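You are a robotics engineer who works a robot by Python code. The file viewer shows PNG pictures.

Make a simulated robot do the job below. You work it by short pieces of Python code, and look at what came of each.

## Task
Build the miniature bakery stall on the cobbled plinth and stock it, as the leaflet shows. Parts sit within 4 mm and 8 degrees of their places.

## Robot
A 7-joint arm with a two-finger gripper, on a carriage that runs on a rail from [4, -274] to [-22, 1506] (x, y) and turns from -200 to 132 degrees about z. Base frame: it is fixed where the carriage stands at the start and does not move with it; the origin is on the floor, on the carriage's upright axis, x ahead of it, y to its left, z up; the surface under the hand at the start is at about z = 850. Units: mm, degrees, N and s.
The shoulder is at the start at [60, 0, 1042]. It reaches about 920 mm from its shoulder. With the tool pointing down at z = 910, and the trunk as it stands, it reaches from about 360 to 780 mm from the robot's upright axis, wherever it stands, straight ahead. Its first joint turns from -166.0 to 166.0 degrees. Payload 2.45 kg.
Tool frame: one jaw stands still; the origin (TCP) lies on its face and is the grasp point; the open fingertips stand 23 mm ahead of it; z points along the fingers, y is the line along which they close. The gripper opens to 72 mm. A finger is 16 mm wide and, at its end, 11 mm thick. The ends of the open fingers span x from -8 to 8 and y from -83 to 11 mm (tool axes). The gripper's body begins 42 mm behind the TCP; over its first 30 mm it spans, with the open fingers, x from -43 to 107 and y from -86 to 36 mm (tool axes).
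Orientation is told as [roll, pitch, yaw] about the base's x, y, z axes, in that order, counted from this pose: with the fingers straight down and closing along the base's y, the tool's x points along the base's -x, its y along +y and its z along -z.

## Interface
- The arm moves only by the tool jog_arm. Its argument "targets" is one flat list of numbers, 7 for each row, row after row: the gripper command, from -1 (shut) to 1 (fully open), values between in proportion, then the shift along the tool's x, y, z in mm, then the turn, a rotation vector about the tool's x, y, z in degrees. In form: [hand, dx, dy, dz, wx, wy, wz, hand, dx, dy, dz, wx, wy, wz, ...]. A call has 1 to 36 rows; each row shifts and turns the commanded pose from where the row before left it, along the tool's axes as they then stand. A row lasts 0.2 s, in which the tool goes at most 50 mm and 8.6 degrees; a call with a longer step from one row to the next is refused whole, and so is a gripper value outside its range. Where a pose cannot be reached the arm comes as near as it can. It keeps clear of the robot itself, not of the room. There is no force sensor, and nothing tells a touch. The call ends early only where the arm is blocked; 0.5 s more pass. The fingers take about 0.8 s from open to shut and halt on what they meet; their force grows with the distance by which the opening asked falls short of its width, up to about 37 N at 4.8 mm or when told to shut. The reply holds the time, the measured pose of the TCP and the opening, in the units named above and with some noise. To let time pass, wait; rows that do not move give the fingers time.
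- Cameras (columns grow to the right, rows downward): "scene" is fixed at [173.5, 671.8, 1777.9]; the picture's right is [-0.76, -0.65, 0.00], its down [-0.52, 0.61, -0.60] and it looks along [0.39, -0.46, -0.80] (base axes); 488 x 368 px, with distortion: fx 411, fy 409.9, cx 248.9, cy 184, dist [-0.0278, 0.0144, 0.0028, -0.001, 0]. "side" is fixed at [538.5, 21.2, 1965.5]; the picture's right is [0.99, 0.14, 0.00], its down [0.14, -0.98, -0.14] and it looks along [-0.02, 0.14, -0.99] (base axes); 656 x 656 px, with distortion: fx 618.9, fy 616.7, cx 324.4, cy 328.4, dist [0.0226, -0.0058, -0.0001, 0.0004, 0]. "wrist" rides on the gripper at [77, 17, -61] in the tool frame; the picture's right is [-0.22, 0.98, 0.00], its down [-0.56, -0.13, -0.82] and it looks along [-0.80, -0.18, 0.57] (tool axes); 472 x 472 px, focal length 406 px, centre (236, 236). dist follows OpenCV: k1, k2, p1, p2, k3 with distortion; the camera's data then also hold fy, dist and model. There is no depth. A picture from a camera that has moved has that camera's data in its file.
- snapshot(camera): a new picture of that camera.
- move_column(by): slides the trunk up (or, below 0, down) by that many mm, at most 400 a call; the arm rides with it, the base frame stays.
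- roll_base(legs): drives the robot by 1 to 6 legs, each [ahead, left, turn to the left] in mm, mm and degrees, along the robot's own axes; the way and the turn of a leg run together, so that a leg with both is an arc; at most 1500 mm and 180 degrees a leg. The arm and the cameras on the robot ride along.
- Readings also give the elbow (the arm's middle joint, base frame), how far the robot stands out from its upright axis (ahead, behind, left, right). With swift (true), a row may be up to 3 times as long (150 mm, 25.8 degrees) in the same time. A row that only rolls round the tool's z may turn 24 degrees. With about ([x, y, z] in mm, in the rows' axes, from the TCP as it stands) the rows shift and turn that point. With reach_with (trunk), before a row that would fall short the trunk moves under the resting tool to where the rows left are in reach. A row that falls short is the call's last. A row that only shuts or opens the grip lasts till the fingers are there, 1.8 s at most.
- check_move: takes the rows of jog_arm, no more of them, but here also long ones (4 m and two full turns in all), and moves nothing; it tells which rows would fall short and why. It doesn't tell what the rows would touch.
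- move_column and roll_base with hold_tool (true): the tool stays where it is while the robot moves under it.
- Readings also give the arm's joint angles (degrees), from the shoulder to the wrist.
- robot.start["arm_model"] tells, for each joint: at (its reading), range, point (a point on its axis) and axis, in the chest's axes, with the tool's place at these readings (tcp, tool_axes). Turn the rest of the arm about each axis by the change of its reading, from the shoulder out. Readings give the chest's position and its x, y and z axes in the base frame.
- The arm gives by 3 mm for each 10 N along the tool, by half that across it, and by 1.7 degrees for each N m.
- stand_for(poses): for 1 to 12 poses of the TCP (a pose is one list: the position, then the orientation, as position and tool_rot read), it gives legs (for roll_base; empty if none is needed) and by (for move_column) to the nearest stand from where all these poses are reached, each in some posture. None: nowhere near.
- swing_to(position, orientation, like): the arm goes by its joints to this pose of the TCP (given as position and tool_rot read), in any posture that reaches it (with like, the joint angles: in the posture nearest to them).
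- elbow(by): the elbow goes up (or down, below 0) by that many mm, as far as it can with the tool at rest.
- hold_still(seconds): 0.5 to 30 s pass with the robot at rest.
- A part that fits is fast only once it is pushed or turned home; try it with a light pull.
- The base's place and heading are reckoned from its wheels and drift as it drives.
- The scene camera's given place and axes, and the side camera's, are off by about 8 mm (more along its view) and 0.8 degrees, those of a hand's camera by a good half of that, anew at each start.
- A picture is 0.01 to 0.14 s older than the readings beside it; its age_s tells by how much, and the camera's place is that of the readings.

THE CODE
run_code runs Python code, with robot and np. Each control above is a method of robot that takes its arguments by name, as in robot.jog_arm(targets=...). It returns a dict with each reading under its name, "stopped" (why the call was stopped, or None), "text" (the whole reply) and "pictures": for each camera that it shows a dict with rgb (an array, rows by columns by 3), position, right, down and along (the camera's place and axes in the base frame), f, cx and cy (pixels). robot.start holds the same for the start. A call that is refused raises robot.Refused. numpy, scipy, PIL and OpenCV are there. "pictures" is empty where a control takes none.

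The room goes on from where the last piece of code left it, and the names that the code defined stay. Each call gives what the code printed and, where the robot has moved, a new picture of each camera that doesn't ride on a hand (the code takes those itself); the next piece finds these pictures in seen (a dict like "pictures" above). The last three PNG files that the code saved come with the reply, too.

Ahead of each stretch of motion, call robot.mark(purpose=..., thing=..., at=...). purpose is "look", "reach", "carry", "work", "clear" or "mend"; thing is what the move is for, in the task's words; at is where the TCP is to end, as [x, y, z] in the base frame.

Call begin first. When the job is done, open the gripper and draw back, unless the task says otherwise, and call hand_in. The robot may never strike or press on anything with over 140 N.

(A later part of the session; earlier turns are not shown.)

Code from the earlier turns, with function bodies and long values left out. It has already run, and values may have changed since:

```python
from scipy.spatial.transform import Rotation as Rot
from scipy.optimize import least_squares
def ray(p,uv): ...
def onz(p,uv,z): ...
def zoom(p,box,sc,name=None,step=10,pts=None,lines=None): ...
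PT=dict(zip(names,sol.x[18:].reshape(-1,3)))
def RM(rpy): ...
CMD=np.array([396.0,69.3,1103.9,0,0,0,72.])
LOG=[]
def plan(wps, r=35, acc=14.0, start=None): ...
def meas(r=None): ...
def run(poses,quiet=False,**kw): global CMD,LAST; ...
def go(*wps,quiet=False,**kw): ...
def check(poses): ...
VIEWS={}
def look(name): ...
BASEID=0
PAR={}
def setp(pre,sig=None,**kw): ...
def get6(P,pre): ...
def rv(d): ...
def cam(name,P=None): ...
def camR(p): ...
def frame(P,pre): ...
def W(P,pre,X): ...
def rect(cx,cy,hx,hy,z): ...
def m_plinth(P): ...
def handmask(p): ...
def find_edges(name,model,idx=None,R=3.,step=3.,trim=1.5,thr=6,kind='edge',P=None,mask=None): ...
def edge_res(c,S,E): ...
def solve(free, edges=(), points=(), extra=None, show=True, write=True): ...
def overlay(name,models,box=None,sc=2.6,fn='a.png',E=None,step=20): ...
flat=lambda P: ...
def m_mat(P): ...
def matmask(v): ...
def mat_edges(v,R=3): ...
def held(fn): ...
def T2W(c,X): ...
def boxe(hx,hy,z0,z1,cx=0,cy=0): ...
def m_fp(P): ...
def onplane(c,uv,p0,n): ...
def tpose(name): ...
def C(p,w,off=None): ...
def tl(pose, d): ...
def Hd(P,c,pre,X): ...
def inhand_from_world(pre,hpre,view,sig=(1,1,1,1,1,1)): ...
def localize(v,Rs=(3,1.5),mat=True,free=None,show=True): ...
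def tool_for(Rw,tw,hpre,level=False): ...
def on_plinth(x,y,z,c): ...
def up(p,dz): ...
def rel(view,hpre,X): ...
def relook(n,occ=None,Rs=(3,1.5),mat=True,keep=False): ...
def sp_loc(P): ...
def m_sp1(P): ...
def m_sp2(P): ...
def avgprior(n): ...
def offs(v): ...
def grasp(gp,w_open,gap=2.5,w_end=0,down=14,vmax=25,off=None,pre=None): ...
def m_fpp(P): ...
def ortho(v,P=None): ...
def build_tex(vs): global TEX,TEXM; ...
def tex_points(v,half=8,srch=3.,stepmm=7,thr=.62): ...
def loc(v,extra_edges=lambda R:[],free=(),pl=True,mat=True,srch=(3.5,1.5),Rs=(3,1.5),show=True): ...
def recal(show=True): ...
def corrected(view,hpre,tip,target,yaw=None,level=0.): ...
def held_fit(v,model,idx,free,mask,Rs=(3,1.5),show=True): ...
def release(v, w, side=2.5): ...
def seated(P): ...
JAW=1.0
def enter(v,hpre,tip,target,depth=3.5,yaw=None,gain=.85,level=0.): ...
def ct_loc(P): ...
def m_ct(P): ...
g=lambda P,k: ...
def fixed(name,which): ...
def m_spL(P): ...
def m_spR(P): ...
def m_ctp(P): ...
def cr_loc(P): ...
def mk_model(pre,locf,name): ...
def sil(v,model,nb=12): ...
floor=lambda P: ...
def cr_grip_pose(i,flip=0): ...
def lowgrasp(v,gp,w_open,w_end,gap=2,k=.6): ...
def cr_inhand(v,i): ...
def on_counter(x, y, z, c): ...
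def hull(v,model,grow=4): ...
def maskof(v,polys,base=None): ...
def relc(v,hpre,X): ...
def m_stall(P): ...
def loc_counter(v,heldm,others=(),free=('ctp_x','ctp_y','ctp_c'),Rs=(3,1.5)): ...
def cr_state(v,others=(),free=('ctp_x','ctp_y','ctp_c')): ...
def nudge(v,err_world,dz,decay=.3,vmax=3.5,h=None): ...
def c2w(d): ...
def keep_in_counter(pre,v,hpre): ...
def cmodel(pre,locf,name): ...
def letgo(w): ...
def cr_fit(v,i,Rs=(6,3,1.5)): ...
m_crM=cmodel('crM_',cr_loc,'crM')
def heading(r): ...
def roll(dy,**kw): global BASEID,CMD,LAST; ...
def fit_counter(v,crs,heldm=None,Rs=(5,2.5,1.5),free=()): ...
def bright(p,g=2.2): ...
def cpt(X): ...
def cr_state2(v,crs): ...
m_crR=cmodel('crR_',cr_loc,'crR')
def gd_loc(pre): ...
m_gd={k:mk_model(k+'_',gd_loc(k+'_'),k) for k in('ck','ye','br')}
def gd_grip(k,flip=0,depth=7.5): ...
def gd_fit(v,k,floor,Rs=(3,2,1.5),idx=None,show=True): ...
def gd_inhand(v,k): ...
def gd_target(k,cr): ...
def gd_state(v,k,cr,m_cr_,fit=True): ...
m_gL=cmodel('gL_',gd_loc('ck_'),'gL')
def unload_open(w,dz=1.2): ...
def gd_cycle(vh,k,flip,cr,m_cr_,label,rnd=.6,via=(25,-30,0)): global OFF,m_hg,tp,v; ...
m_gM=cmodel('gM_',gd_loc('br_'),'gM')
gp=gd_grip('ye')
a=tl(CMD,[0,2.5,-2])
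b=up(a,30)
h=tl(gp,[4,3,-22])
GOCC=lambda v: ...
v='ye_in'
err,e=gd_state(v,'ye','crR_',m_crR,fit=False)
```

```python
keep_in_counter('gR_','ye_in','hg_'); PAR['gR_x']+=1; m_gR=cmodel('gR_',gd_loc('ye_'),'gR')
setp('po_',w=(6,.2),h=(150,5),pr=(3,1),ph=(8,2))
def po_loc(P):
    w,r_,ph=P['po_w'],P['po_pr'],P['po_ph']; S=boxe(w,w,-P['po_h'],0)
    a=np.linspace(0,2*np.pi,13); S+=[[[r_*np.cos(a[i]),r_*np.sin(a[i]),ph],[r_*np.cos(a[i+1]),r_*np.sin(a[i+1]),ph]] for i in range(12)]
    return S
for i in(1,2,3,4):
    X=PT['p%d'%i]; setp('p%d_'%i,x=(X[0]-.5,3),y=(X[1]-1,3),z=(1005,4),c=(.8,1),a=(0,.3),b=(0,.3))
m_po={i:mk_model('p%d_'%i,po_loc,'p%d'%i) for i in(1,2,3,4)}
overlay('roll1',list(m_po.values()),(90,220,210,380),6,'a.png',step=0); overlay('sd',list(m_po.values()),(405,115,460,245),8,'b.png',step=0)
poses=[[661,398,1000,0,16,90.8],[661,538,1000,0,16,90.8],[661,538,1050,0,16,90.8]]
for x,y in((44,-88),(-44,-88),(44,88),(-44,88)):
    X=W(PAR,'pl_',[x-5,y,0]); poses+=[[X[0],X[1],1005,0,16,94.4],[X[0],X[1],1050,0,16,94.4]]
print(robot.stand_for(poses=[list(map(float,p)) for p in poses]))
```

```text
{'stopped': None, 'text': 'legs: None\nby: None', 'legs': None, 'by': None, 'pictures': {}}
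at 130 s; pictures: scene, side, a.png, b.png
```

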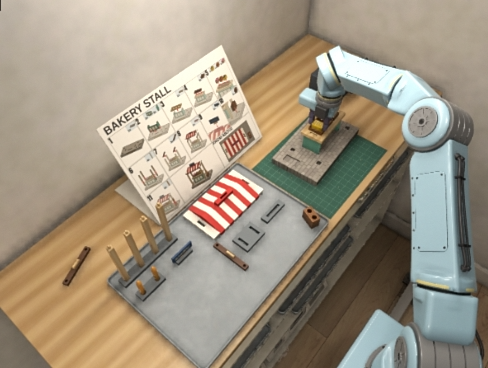

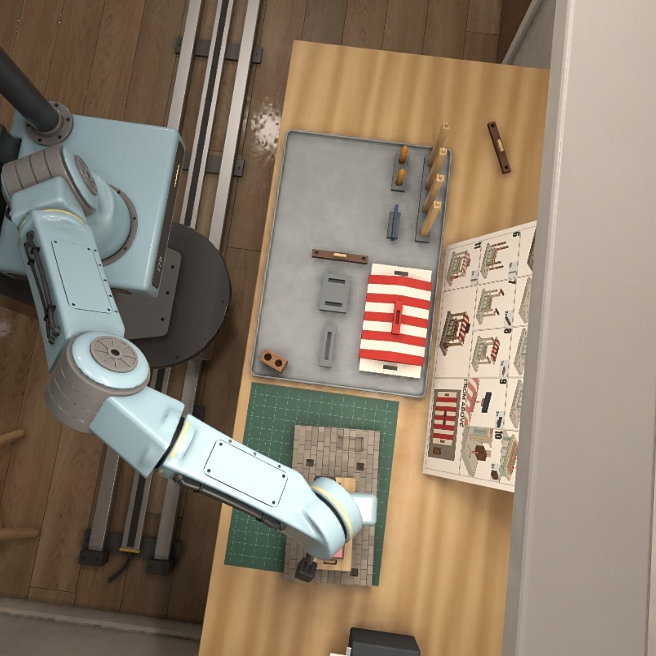

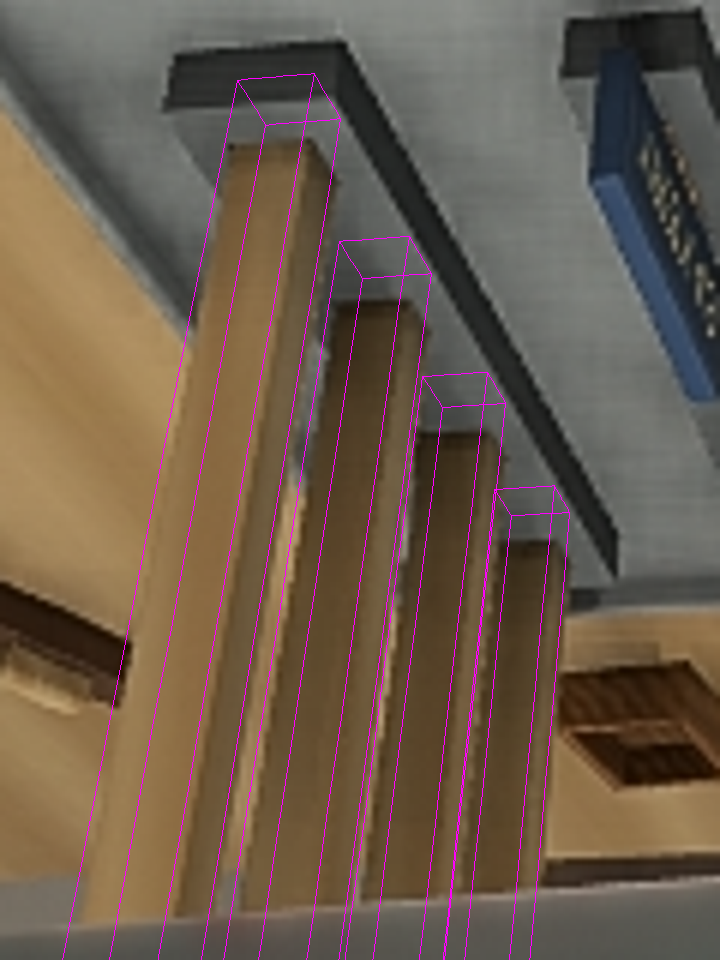

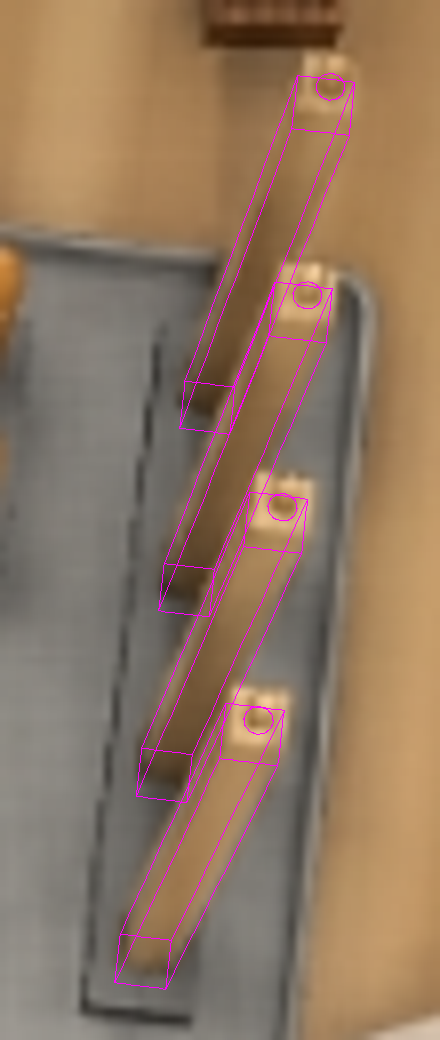

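```python
for i in(1,2,3,4): setp('p%d_'%i,z=(1013,4))
PAR['po_h']=158
def sf(ps): return robot.stand_for(poses=[list(map(float,p)) for p in ps])['text'].replace('\n',' ')
P1=[661,398,1008,0,16,90.8];P4=[661,538,1008,0,16,90.8];FL=poses[3];FLh=poses[4]
for nm,ps in dict(p4=[P4],fl=[FL],p1fl=[P1,FL,FLh],p4fl=[P4,FL],p4fr=[P4,poses[7]],p2fl=[[661,445,1050,0,16,90.8],FLh],p3fl=[[661,491,1040,0,16,90.8],FLh]).items(): print(nm,sf(ps))
def wdist(p,by,tz=0):
    w=np.array(p[:3])-RM(p[3:6])[:,2]*181.6; return np.linalg.norm(w-[60-.0146*by,by,1043.3+tz])
for by in(230,245,260):
    print(by,[[round(wdist(p,by,tz)) for p in (P4,up(P4,45),FL,FLh,poses[6])] for tz in(0,60)])
for y in(-230,-250,-262,-270,-280):
    p=np.r_[553,y,976,0,0,95.2,24]; print(y,round(wdist(p,320)),check([p])[:160])
```

```text
p4 legs: [[-1.6, 161.1, 0.0]] by: 0.0
fl legs: [[4.4, -363.8, 0.0]] by: 0.0
p1fl legs: [[2.0, -154.3, 0.0]] by: 0.0
p4fl legs: None by: None
p4fr legs: [] by: 0.0
p2fl legs: None by: None
p3fl legs: None by: None
230 [[716, 726, 698, 708, 645], [706, 713, 688, 695, 631]]
245 [[708, 719, 706, 716, 655], [699, 706, 697, 704, 641]]
260 [[701, 712, 715, 725, 665], [692, 699, 706, 713, 651]]
-230 750 would fall short: row 1 (row 1: joint 7 at its end (1 is at the shoulder); short by 22.0 mm and 0.0 degrees; no clear posture reaches the last pose from here; i
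-250 765 would fall short: row 1 (row 1: joint 7 at its end (1 is at the shoulder); short by 44.0 mm and 0.0 degrees; no clear posture reaches the last pose from here; i
-262 774 would fall short: row 1 (row 1: joint 7 at its end (1 is at the shoulder); short by 56.0 mm and 0.0 degrees; no clear posture reaches the last pose from here; w
-270 780 would fall short: row 1 (row 1: joint 7 at its end (1 is at the shoulder); short by 63.0 mm and 0.0 degrees; no clear posture reaches the last pose from here; w
-280 788 would fall short: row 1 (row 1: joint 7 at its end (1 is at the shoulder); short by 74.0 mm and 0.0 degrees; no clear posture reaches the last pose from here; w
at 130 s; pictures: scene, side
```

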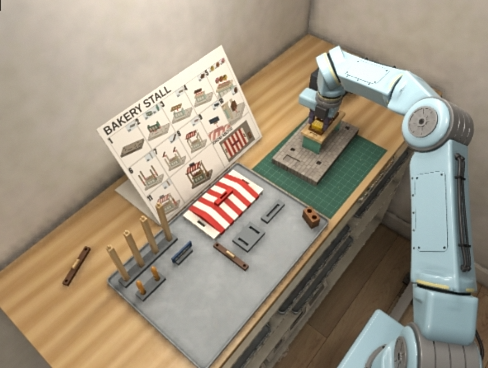

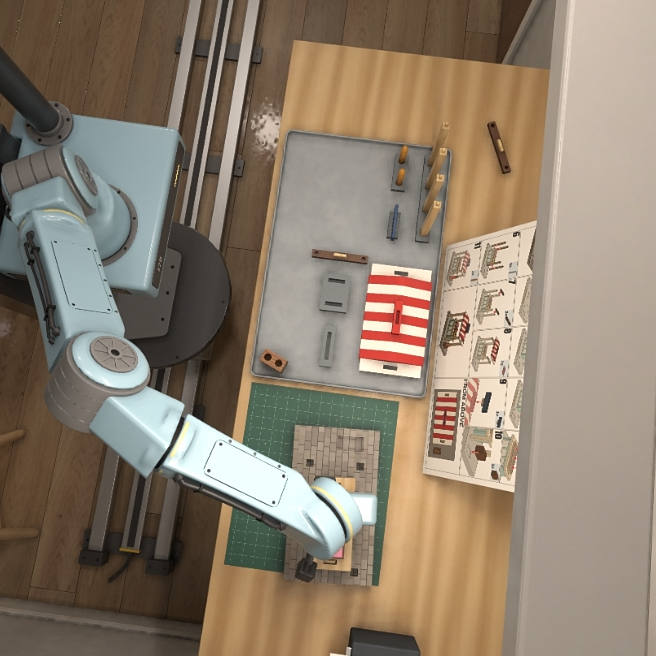

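```python
AM=robot.start['arm_model']; _pt=np.array(AM['point']); _ax=np.array(AM['axis']); _at=np.array(AM['at']); _rg=np.array(AM['range'])
def fk(q):
    R=np.eye(3); t=np.zeros(3); P=[]
    for i in range(7):
        Ri=rv(_ax[i]/np.linalg.norm(_ax[i])*(q[i]-_at[i])); t=t+R@(_pt[i]-Ri@_pt[i]); R=R@Ri; P.append(R@_pt[i]+t)
    return R@np.array(AM['tcp'])+t,R@np.array(AM['tool_axes']).T,np.array(P)
def ik(p,by,q3,tz=0,q0=None):
    base=np.array([-.0146*by,by,1042+tz]); Rw=RM(p[3:6]); az=np.degrees(np.arctan2(p[1]-by,p[0]-60))
    def f(x):
        q=np.r_[x[:2],q3,x[2:]]; t,R,_=fk(q); return np.r_[t+base-p[:3],np.degrees(Rot.from_matrix(R@Rw.T).as_rotvec())*3]
    so=least_squares(f,[-az+8,55,55,-30,70,az-p[5]] if q0 is None else q0); x=so.x; return np.r_[x[:2],q3,x[2:]].round(0),round(float(np.abs(so.fun).max()),1)
for l in LOG[-14:]: print(l[2][:6],l[3])
for nm,p in dict(P1=P1,P4=P4,P4h=up(P4,45),FL=FL,FLh=FLh,BL=poses[5],FR=poses[7],BR=poses[9]).items():
    print(nm,ik(np.array(p,float),245,30),ik(np.array(p,float),245,0))
```

```text
[401.1  58.6 906.6   0.2   0.1 111.9] [70.8, 42.1, 45.1, 119.9, -61.3, 45.3, -115.2]
[400.6  64.4 886.6  -0.5   0.  115.1] [69.3, 43.8, 43.4, 121.0, -63.9, 42.0, -114.0]
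[ 558.2 -169.4  992.5   -0.7    0.    95.2] [54.7, 65.0, 35.4, 38.9, -61.5, 98.1, -158.2]
[ 558.6 -170.3  977.1   -0.9    0.2   95.2] [55.0, 65.8, 35.6, 40.3, -60.9, 95.4, -156.5]
[ 559.2 -171.   976.9   -0.5   -0.2   95.2] [54.7, 66.1, 35.3, 39.4, -61.0, 96.5, -157.3]
[439.4 189.4 913.7  -0.1   0.   12. ] [40.2, 32.8, 26.9, 125.2, -39.7, 33.1, -9.4]
[445.  186.9 890.4   0.    0.2  13. ] [39.1, 36.4, 25.5, 124.4, -43.3, 30.5, -6.0]
[ 558.4 -136.1  986.8   -0.5    0.2   95.2] [56.8, 60.7, 38.2, 52.0, -60.3, 90.3, -148.4]
[ 556.1 -135.   976.8   -0.5    0.2   95.1] [57.9, 61.4, 40.0, 53.8, -61.8, 88.6, -146.4]
[ 556.9 -134.9  974.7   -0.5    0.2   95.1] [58.1, 61.3, 40.1, 54.3, -61.7, 88.2, -146.0]
[392.3  15.6 906.8   0.    0.1  35.2] [67.0, 39.4, 33.3, 115.9, -47.8, 41.2, -54.1]
[398.   16.1 885.6  -0.1   0.1  33. ] [64.5, 41.8, 30.7, 115.3, -48.5, 38.7, -49.7]
[552.5 -97.5 989.6  -0.1   0.2  95.2] [58.7, 56.5, 41.5, 63.3, -60.4, 85.3, -139.8]
[552.2 -99.7 975.5  -0.1   0.2  95.2] [58.8, 57.5, 41.3, 63.9, -60.3, 83.5, -138.9]
P1 (array([ -4.,  51.,  30.,  67., -66.,  92., -80.]), 0.0) (array([-19.,  48.,   0.,  67., -40.,  84., -90.]), 0.0)
P4 (array([-20.,  62.,  30.,  43., -75., 110., -85.]), 0.0) (array([-30.,  60.,   0.,  43., -46., 104., -92.]), 0.0)
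P4h (array([-21.,  61.,  30.,  36., -79., 120., -94.]), 0.0) (array([-30.,  59.,   0.,  36., -51., 114., -98.]), 0.0)
FL (array([  46.,   62.,   30.,   44.,  -66.,   85., -141.]), 0.0) (array([  37.,   59.,    0.,   44.,  -35.,   79., -149.]), 0.0)
FLh (array([  45.,   61.,   30.,   37.,  -68.,   93., -148.]), 0.0) (array([  37.,   59.,    0.,   37.,  -38.,   88., -154.]), 0.0)
BL (array([  57.,   50.,   30.,   70.,  -60.,   69., -132.]), 0.0) (array([  42.,   47.,    0.,   70.,  -30.,   61., -145.]), 0.0)
FR (array([  41.,   45.,   30.,   81.,  -61.,   69., -111.]), 0.0) (array([  24.,   42.,    0.,   81.,  -34.,   60., -124.]), 0.0)
BR (array([  49.,   35.,   30.,   99.,  -58.,   58., -106.]), 0.0) (array([  28.,   32.,    0.,   99.,  -33.,   48., -121.]), 0.0)
at 130 s; pictures: none, as the robot has not moved
```

```python
robot.mark(purpose='clear',thing='yellow pastry',at=[551,-97,1012])
q=CMD+[0,.8,-.5,0,0,0,0]; q2=q.copy(); q2[6]=43; run([q,q2],quiet=True)
a=tl(CMD,[0,2.5,-2]); b=up(a,36); go((a,5,1),(b,25))
def po_grip(i,pitch=16):
    g=lambda k:PAR['p%d_'%i+k]
    return tl([g('x'),g('y'),g('z')-16,0,pitch,g('c')+90],[0,6-JAW,-10])
gp=po_grip(1); robot.mark(purpose='reach',thing='post',at=list(map(float,gp[:3])))
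roll(-76)
OFF=np.array([-.3,1.2,0,0,0,0]); h=tl(up(gp,44),[0,4,0])+[0,-6,0,0,0,0]
ps=plan([(C(h+[-10,-70,15,0,0,0],26),46,35),(C(h,26),20)]); print(check(ps)); run(ps)
v='p1_hover'; p=look(v); avgprior(v); print(offs(v)); overlay(v,list(m_po.values()),sc=2.4); zoom(p,(160,0,300,200),6,'b.png')
```

```text
t 131.8 rows 4 meas [ 549.7  -98.5 1013.1   -0.1    0.2   95.2   42.5] meas-cmd [-1.13 -0.97  0.26 -0.02  0.05  0.32 -0.5 ]
t 133.0 None chest [  -3.7  247.4 1043.8] 0.034377463582554155 tcp moved [  2.  -74.3   0.2   0.    0.   -0.3   0. ] meas-cmd [ 0.28  0.97  0.46 -0.02  0.05  0.16 -0.5 ]
every row is in reach
t 136.9 rows 17 meas [ 657.5  392.3 1052.    -0.1   16.1   91.1   25.9] meas-cmd [-1.32 -0.49  1.39 -0.1   0.1   0.3  -0.1 ]
p1_hover cam in tool [ 75.05  18.46 -60.8 ] age 0.033
[-2.16  1.78  0.99 -0.09  0.01  0.14]
at 137 s; pictures: scene, side, a.png, b.png
```

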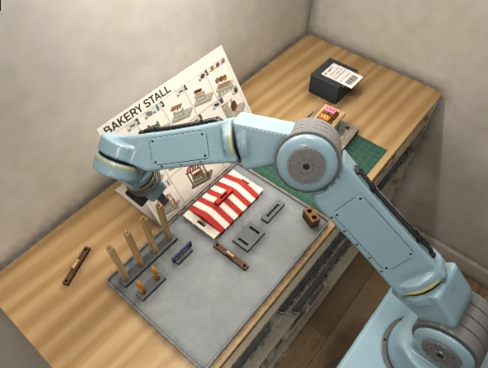

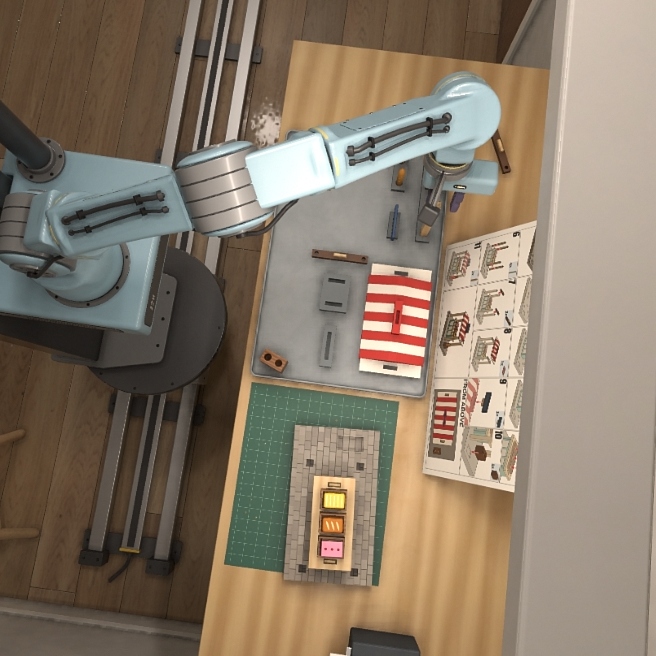

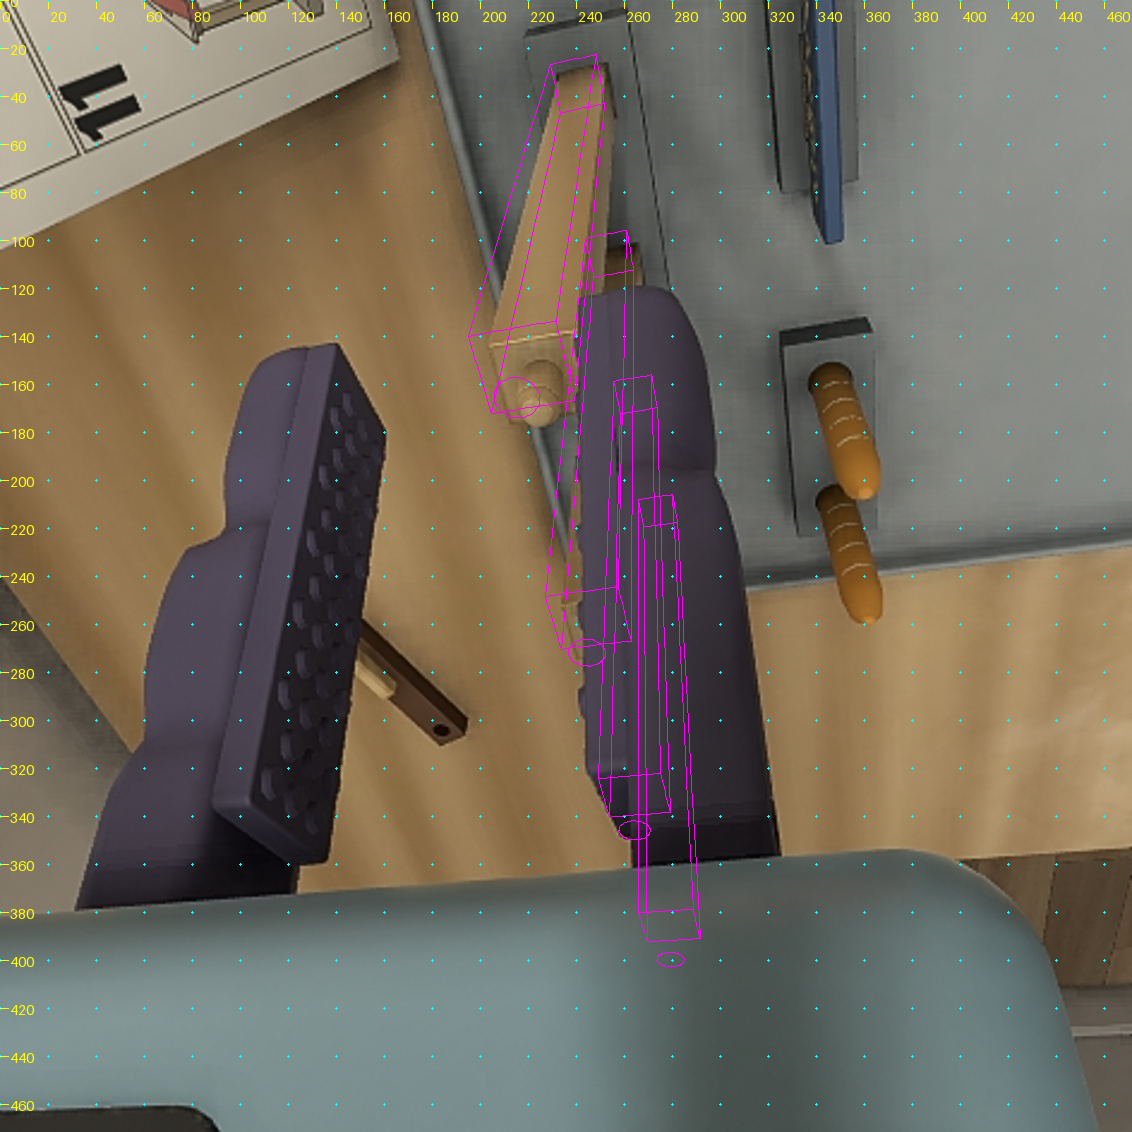

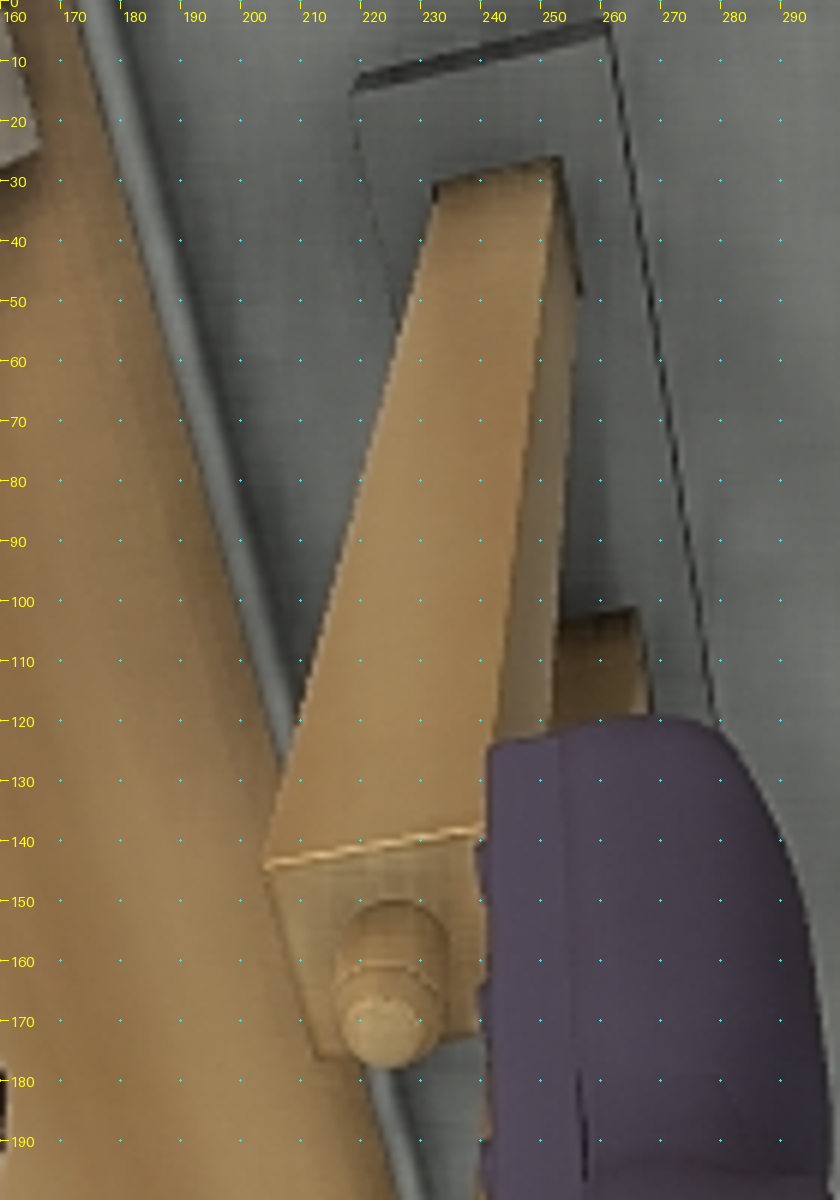

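```python
setp('po_',w=(5.97,.03))
PAR['p1_x']-=2.6
def po_fit(v,i,Rs=(5,2.5,1.5)):
    for R_ in Rs:
        idx=[k for k in sil(v,m_po[i])[0] if k<4 or k>7]
        e=find_edges(v,m_po[i],idx,R=R_,thr=4); e=e[(e[:,0]<4)|(e[:,2]>55)]
        solve(['p%d_*'%i],edges=[(v,m_po[i],e,.3)],show=R_==Rs[-1])
    return e
PC=[(v,lambda P:W(P,'p1_',[6,-6,0]),np.array([203.8,144.2]),.7),(v,lambda P:W(P,'p1_',[6,6,0]),np.array([212.3,176.5]),.7)]
solve(['p1_x','p1_y'],points=PC)
e=po_fit(v,1,Rs=(3,1.5)); overlay(v,[m_po[1]],(160,0,300,200),5,'b.png',E=e)
c=cam(v); print(onz(c,[232,30.5],867),onz(c,[253.3,25.7],867),onz(c,[256.8,49],867))
X=frame(PAR,'p1_')[1]
for uv in [(225.5,159.5),(224,171.5)]:
    d=ray(c,uv)[0]; t=(X[1]-c['position'][1])/d[1]; print(c['position']+d*t-X)
gp=po_grip(1); robot.mark(purpose='reach',thing='post',at=list(map(float,gp[:3])))
def po_grasp(v,gp,k=.6):
    off=offs(v)*k; g=lambda gap,dz:C(up(tl(gp,[0,gap,0]),dz),24,off)
    ps=plan([(g(3,26),14,6),(g(2,4),12,2),(g(.1,0),5)])
    q=ps[-1].copy(); q[6]=3; return run(np.vstack([ps,q]))
r=po_grasp(v,gp)
m_hpo=held(lambda P,c:Hd(P,c,'hpo_',po_loc(P)))
v='p1_grip'; p=look(v); avgprior(v); print(offs(v)); inhand_from_world('p1_','hpo_',v); overlay(v,[m_hpo],(140,0,320,280),4,'a.png')
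```

```text
p1_x=665.30(0.17) p1_y=399.25(0.18)
  res: []
p1_x=664.73(0.14) p1_y=398.79(0.30) p1_z=1014.05(0.62) p1_c=1.40(0.32) p1_a=-0.41(0.23) p1_b=-0.03(0.10)
  res: [('p1_hover', 'p1', 97, 0.21)]
[671.18 391.36 867.  ] [658.24 391.15 867.  ] [658.33 404.28 867.  ]
[0.41 0.   0.98]
[0.28 0.   8.7 ]
t 138.8 rows 6 meas [ 656.9  400.2 1006.5   -0.6   16.    91.3   10.6] meas-cmd [-3.96 -0.16 -0.57 -0.65  0.   -0.01  7.6 ]
p1_grip cam in tool [ 76.31  15.72 -62.97] age 0.018
[-3.51  1.75  0.19 -0.66  0.01 -0.05]
hpo_ [ -5.22  -7.36   5.49  15.6    0.54 -89.88]
at 139 s; pictures: scene, side, b.png, a.png
```

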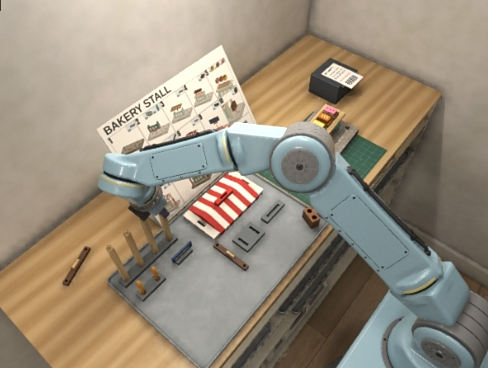

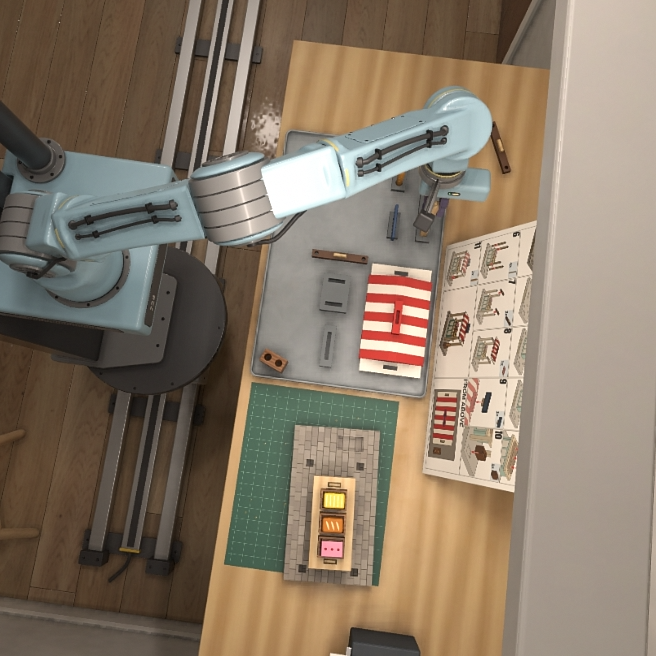

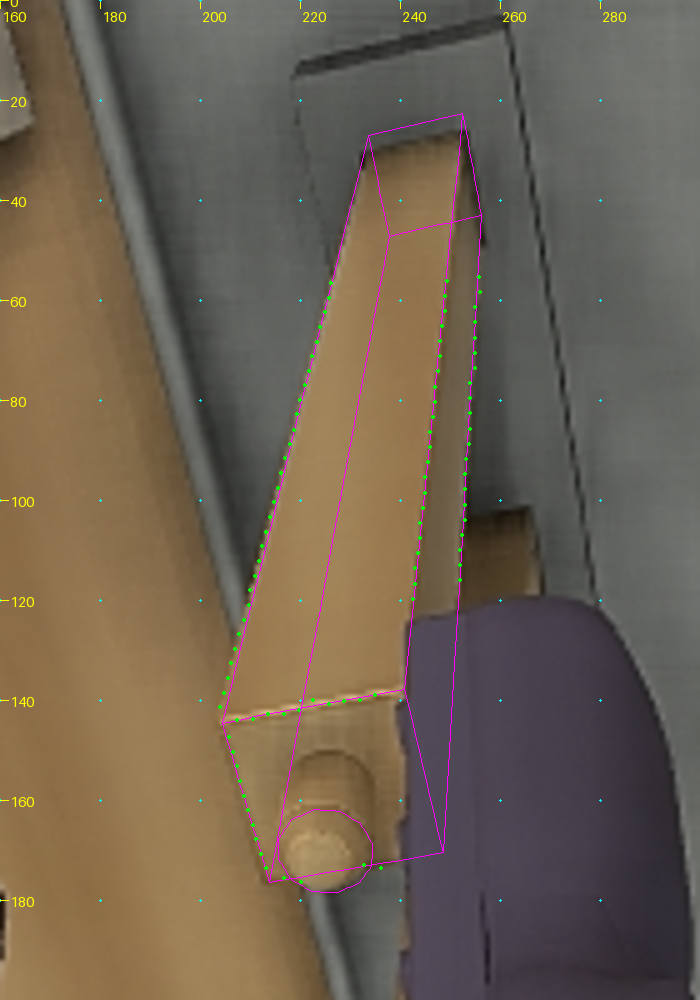

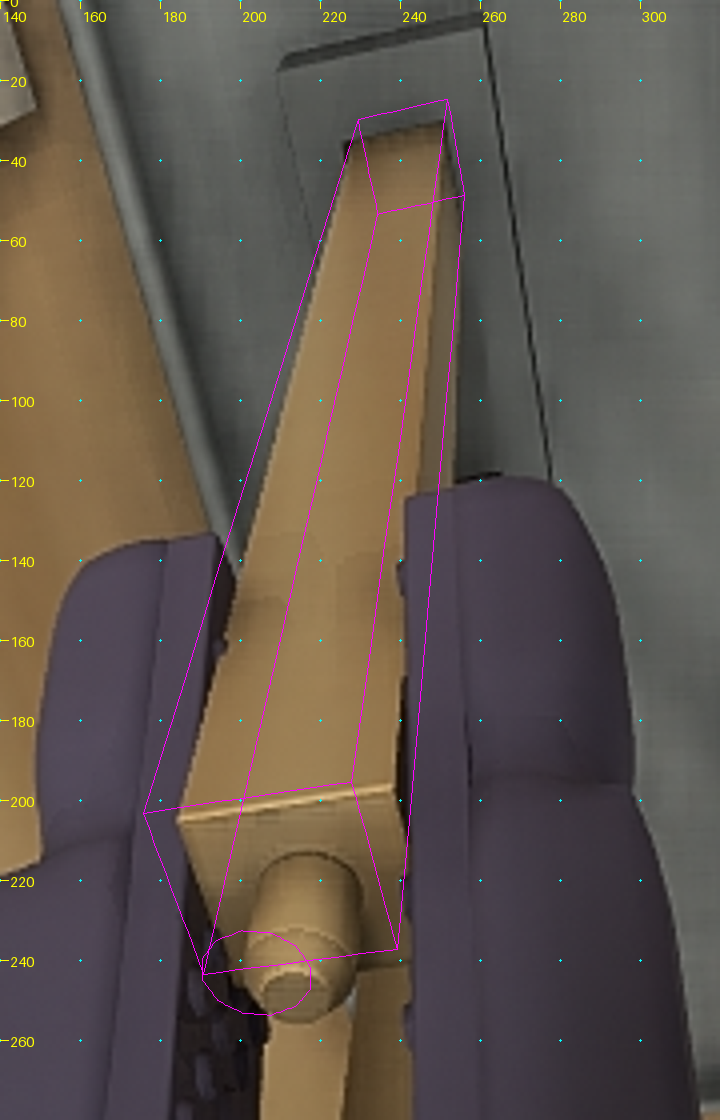

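```python
PAR['po_h']=159; setp('po_',ph=(9,1))
def po_inhand(v,first=False,bottom=False):
    mk=maskof(v,[]); mk[:,:240]=0; mk[215:]=1; mk[150:,236:]=1; mk[132:,:198]|=(np.arange(472)[132:,None]<192).astype(np.uint8)
    for R_ in((4,2,1.5) if first else (2.5,1.5)):
        idx=[k for k in sil(v,m_hpo)[0] if k<4 or k>7 or bottom]
        e=find_edges(v,m_hpo,idx,R=R_,thr=4,mask=mk)
        if not bottom: e=e[(e[:,0]<4)|(e[:,2]>58)]
        solve(['hpo_*'],edges=[(v,m_hpo,e,.3)],show=R_==1.5)
    return e
def po_prior():
    g=get6(PAR,'hpo_'); setp('hpo_',x=(g[0],1),y=(-5.1,.3),z=(g[2],.6),a=(g[3],.4),b=(0,.3),c=(-90,.3))
po_prior(); e=po_inhand(v,True); overlay(v,[m_hpo],(140,0,320,280),3.5,'b.png',E=e)
DEPTH=12
def po_target(x,y,lift=0): return tool_for(*on_plinth(x,y,PAR['po_h']-DEPTH+lift,0),'hpo_')
tp=po_target(44,-88); print(tp); OFF=np.array([-.5,1,.3,0,0,0])
ps=plan([(up(CMD,24),14,0),(up(CMD,64)+[-3,-25,0,0,0,0,0],30,25),(C(po_target(75,255,58),3),46,40),(C(po_target(59,70,42),3),46,30),(C(po_target(58,-78,30),3),36,14),(C(po_target(44,-88,27),3),12,4),(C(up(tp,19),3),8)])
print(len(ps),max(wdist(p,247) for p in ps),check(ps))
```

```text
hpo_x=-5.28(0.34) hpo_y=-5.25(0.14) hpo_z=6.56(0.31) hpo_a=15.38(0.21) hpo_b=-0.14(0.12) hpo_c=-90.18(0.22)
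  res: [('p1_grip', '<lambda>', 93, 0.14)]
[ 616.37 -214.62 1011.71    0.19   15.38   94.62]
20 717.9581378580444 every row is in reach
at 139 s; pictures: scene, side, b.png
```

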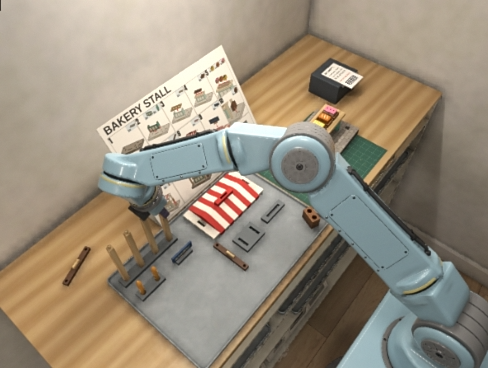

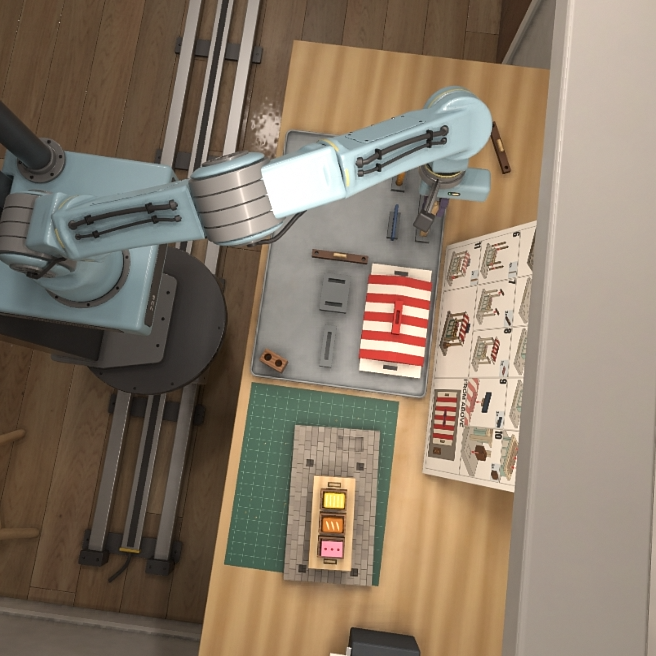

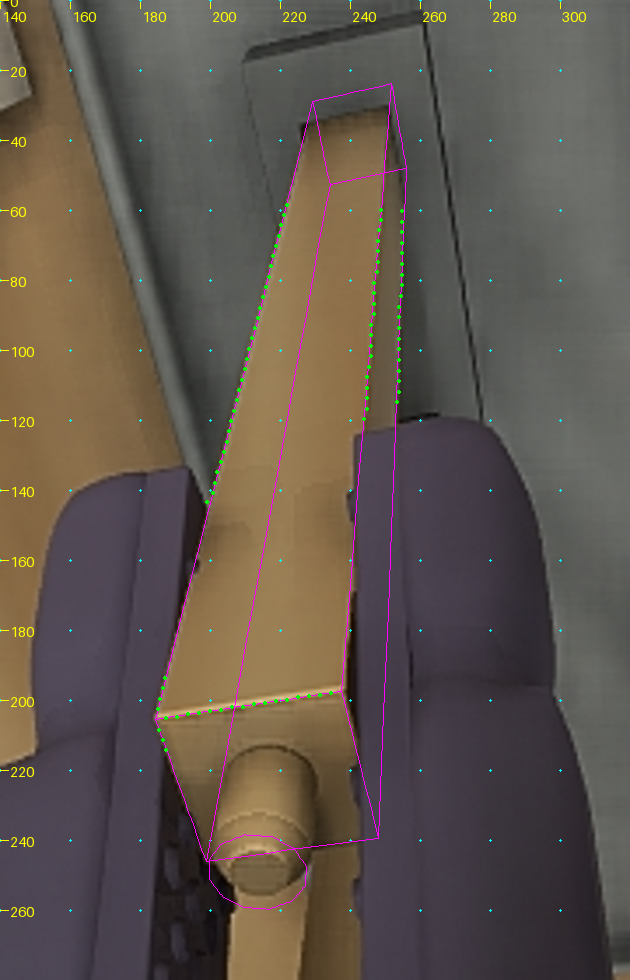

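```python
robot.mark(purpose='carry',thing='post',at=list(map(float,tp[:3])))
r=run(ps)
v='p1_over'; p=look(v); avgprior(v); overlay(v,[m_hpo,m_plinth,m_ctp],sc=2.2); zoom(bright(p,1.4),(205,0,285,80),12,'b.png')
```

```text
t 143.1 rows 20 meas [ 617.2 -214.3 1030.5    0.2   15.6   94.7   10.6] meas-cmd [0.33 1.32 0.09 0.01 0.22 0.08 7.6 ]
p1_over cam in tool [ 76.14  16.94 -60.6 ] age 0.022
at 143 s; pictures: scene, side, a.png, b.png
```

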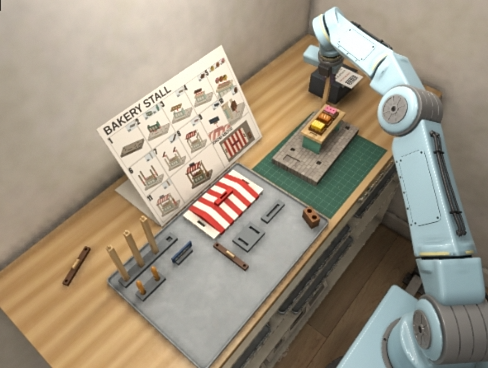

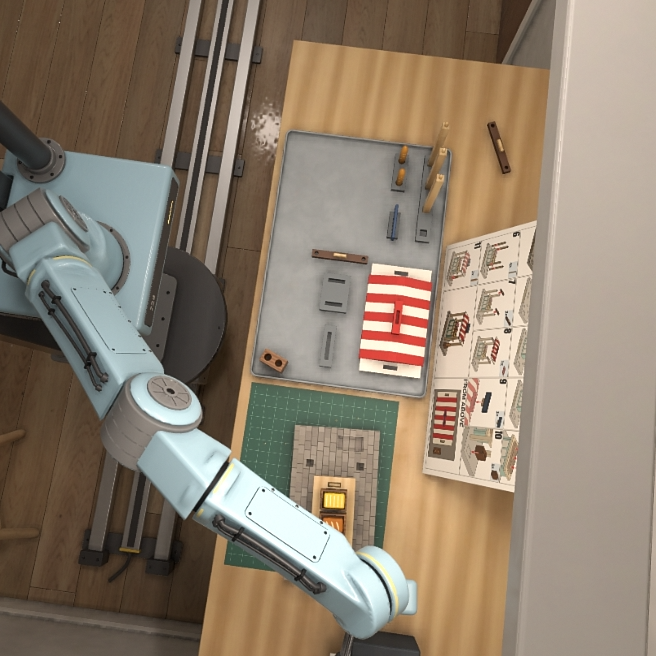

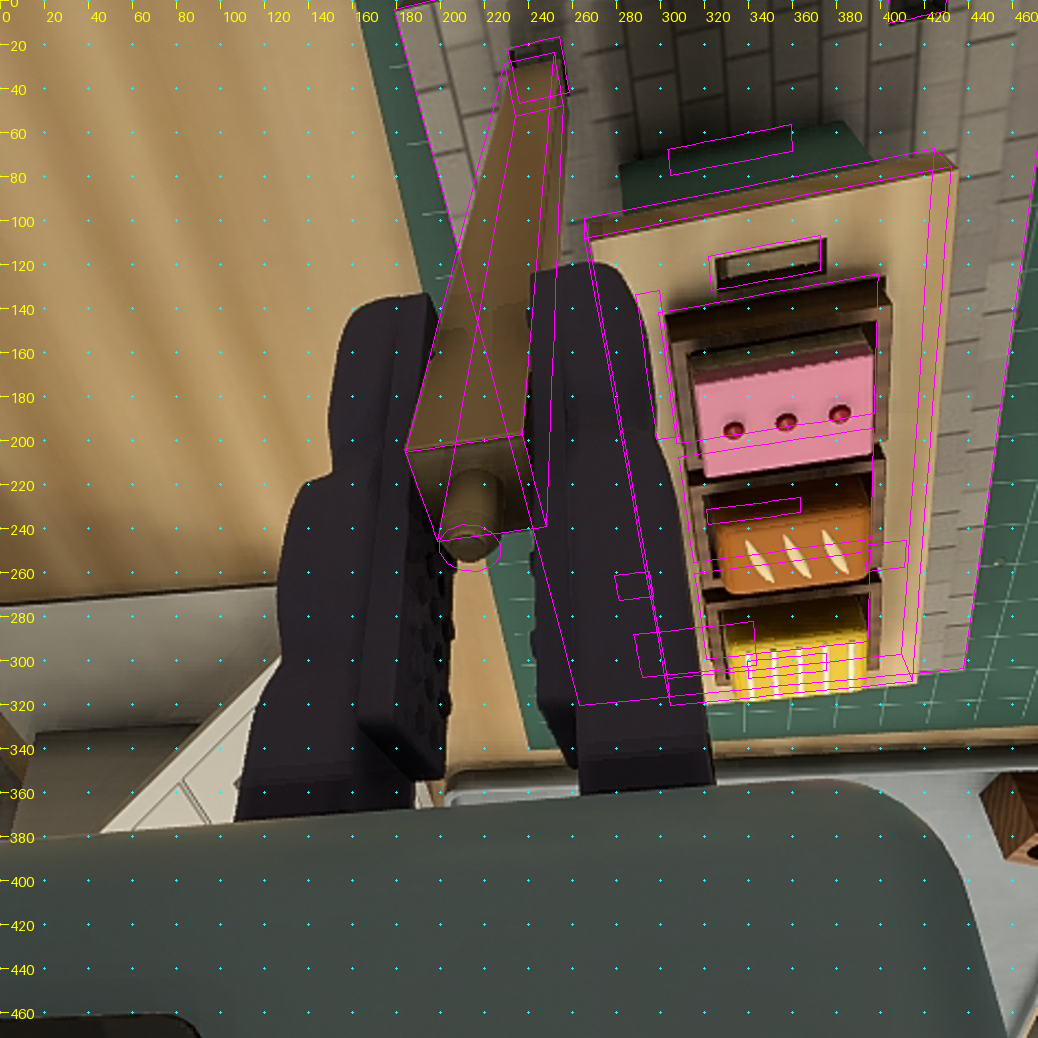

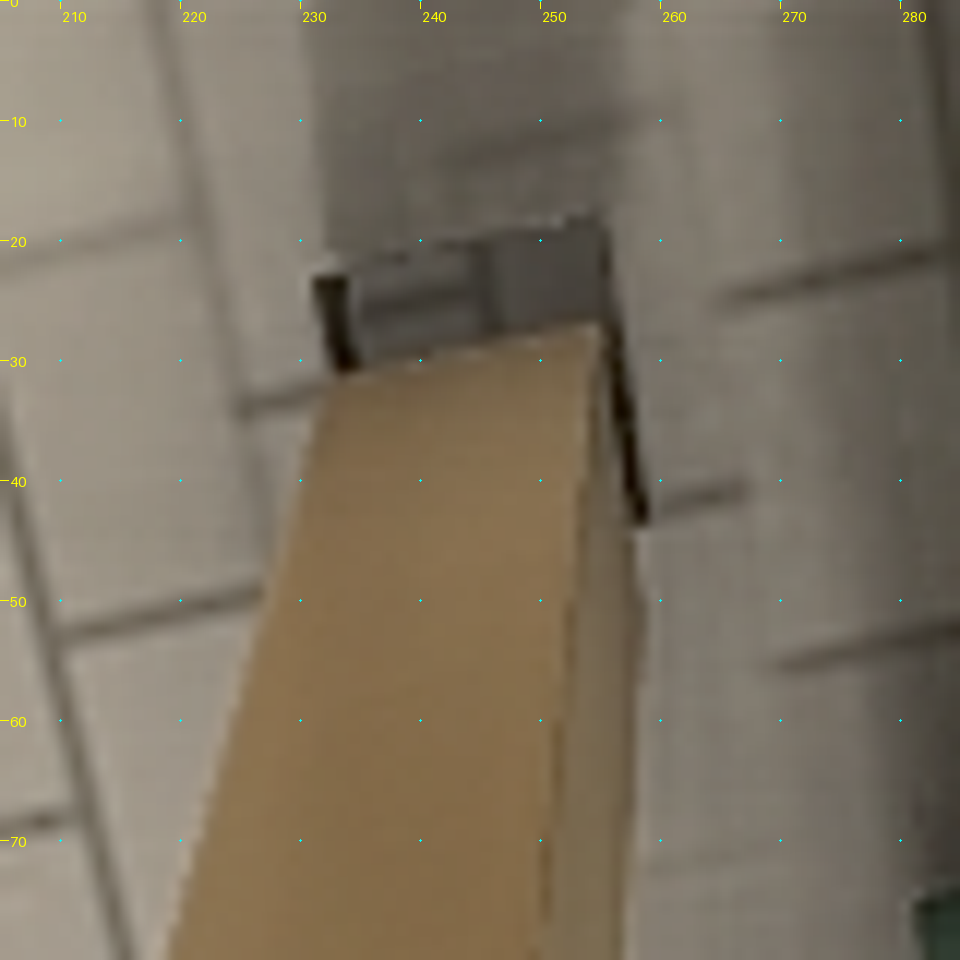

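```python
def m_top(P): return W(P,'pl_',boxe(22,58,60,92))
def po_state(v,xy,first=False,freebase=False,others=()):
    setp('hpo_',a=(PAR['hpo_a'],.7),b=(PAR['hpo_b'],.5))
    e=po_inhand(v,first,bottom=True)
    p=VIEWS[v]; p['occ']=[hull(v,m_hpo,3),hull(v,m_stall),hull(v,m_top)]+[hull(v,m) for m in others]; p.pop('_m',None)
    loc(v,free=['base%dx'%BASEID,'base%dy'%BASEID] if freebase else (),show=freebase)
    X=rel(v,'hpo_',[[0,0,-PAR['po_h']],[0,0,0],[10,0,-PAR['po_h']]]); err=X[0]-[xy[0],xy[1],0]
    print('foot error',err,'lean',np.degrees((X[1]-X[0])[:2]/PAR['po_h']),'yaw',np.degrees(np.arctan2(*(X[2]-X[0])[1::-1])))
    return err,e
PAR['po_h']=157
PC=[(v,held(lambda P,c:Hd(P,c,'hpo_',[6,-6,-P['po_h']])),np.array([232.2,31.2]),.5),(v,held(lambda P,c:Hd(P,c,'hpo_',[-6,-6,-P['po_h']])),np.array([254.7,26.6]),.5)]
setp('hpo_',a=(15.6,1),b=(0,1)); solve(['hpo_a','hpo_b'],points=PC)
err,e=po_state(v,(44,-88),freebase=True)
overlay(v,[m_hpo,m_plinth],(205,0,285,80),12,'a.png',E=e,step=0)
fixed('sc2','scene'); c=cam(v); S_=m_hpo(PAR,c); overlay('sc2',[lambda P:S_,m_plinth],(305,55,355,130),12,'b.png',step=0)
```

```text
hpo_a=15.75(0.06) hpo_b=0.35(0.07)
  res: []
hpo_x=-5.01(0.37) hpo_y=-5.54(0.15) hpo_z=6.25(0.33) hpo_a=15.74(0.07) hpo_b=0.48(0.08) hpo_c=-90.27(0.22)
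  res: [('p1_over', '<lambda>', 116, 0.15)]
base2x=-0.49(0.49) base2y=0.40(0.46)
  res: [('p1_over', 'm_plinth', 133, 0.11), ('p1_over', 'm_mat', 40, 0.1)]
  tex 7 med px [0.13 0.47]
  true [ 617.21 -212.94 1029.35    0.07   15.56   94.58] true-cmd [ 0.34  2.68 -1.05 -0.13  0.18 -0.04] v [-0.34 -0.7  -0.53 -0.04 -0.02  0.07] sd [0.45 0.45 0.17 0.04 0.07 0.02]
foot error [-0.05  2.31  7.3 ] lean [ 0.47 -0.18] yaw -0.17266221707797558
at 143 s; pictures: a.png, b.png
```

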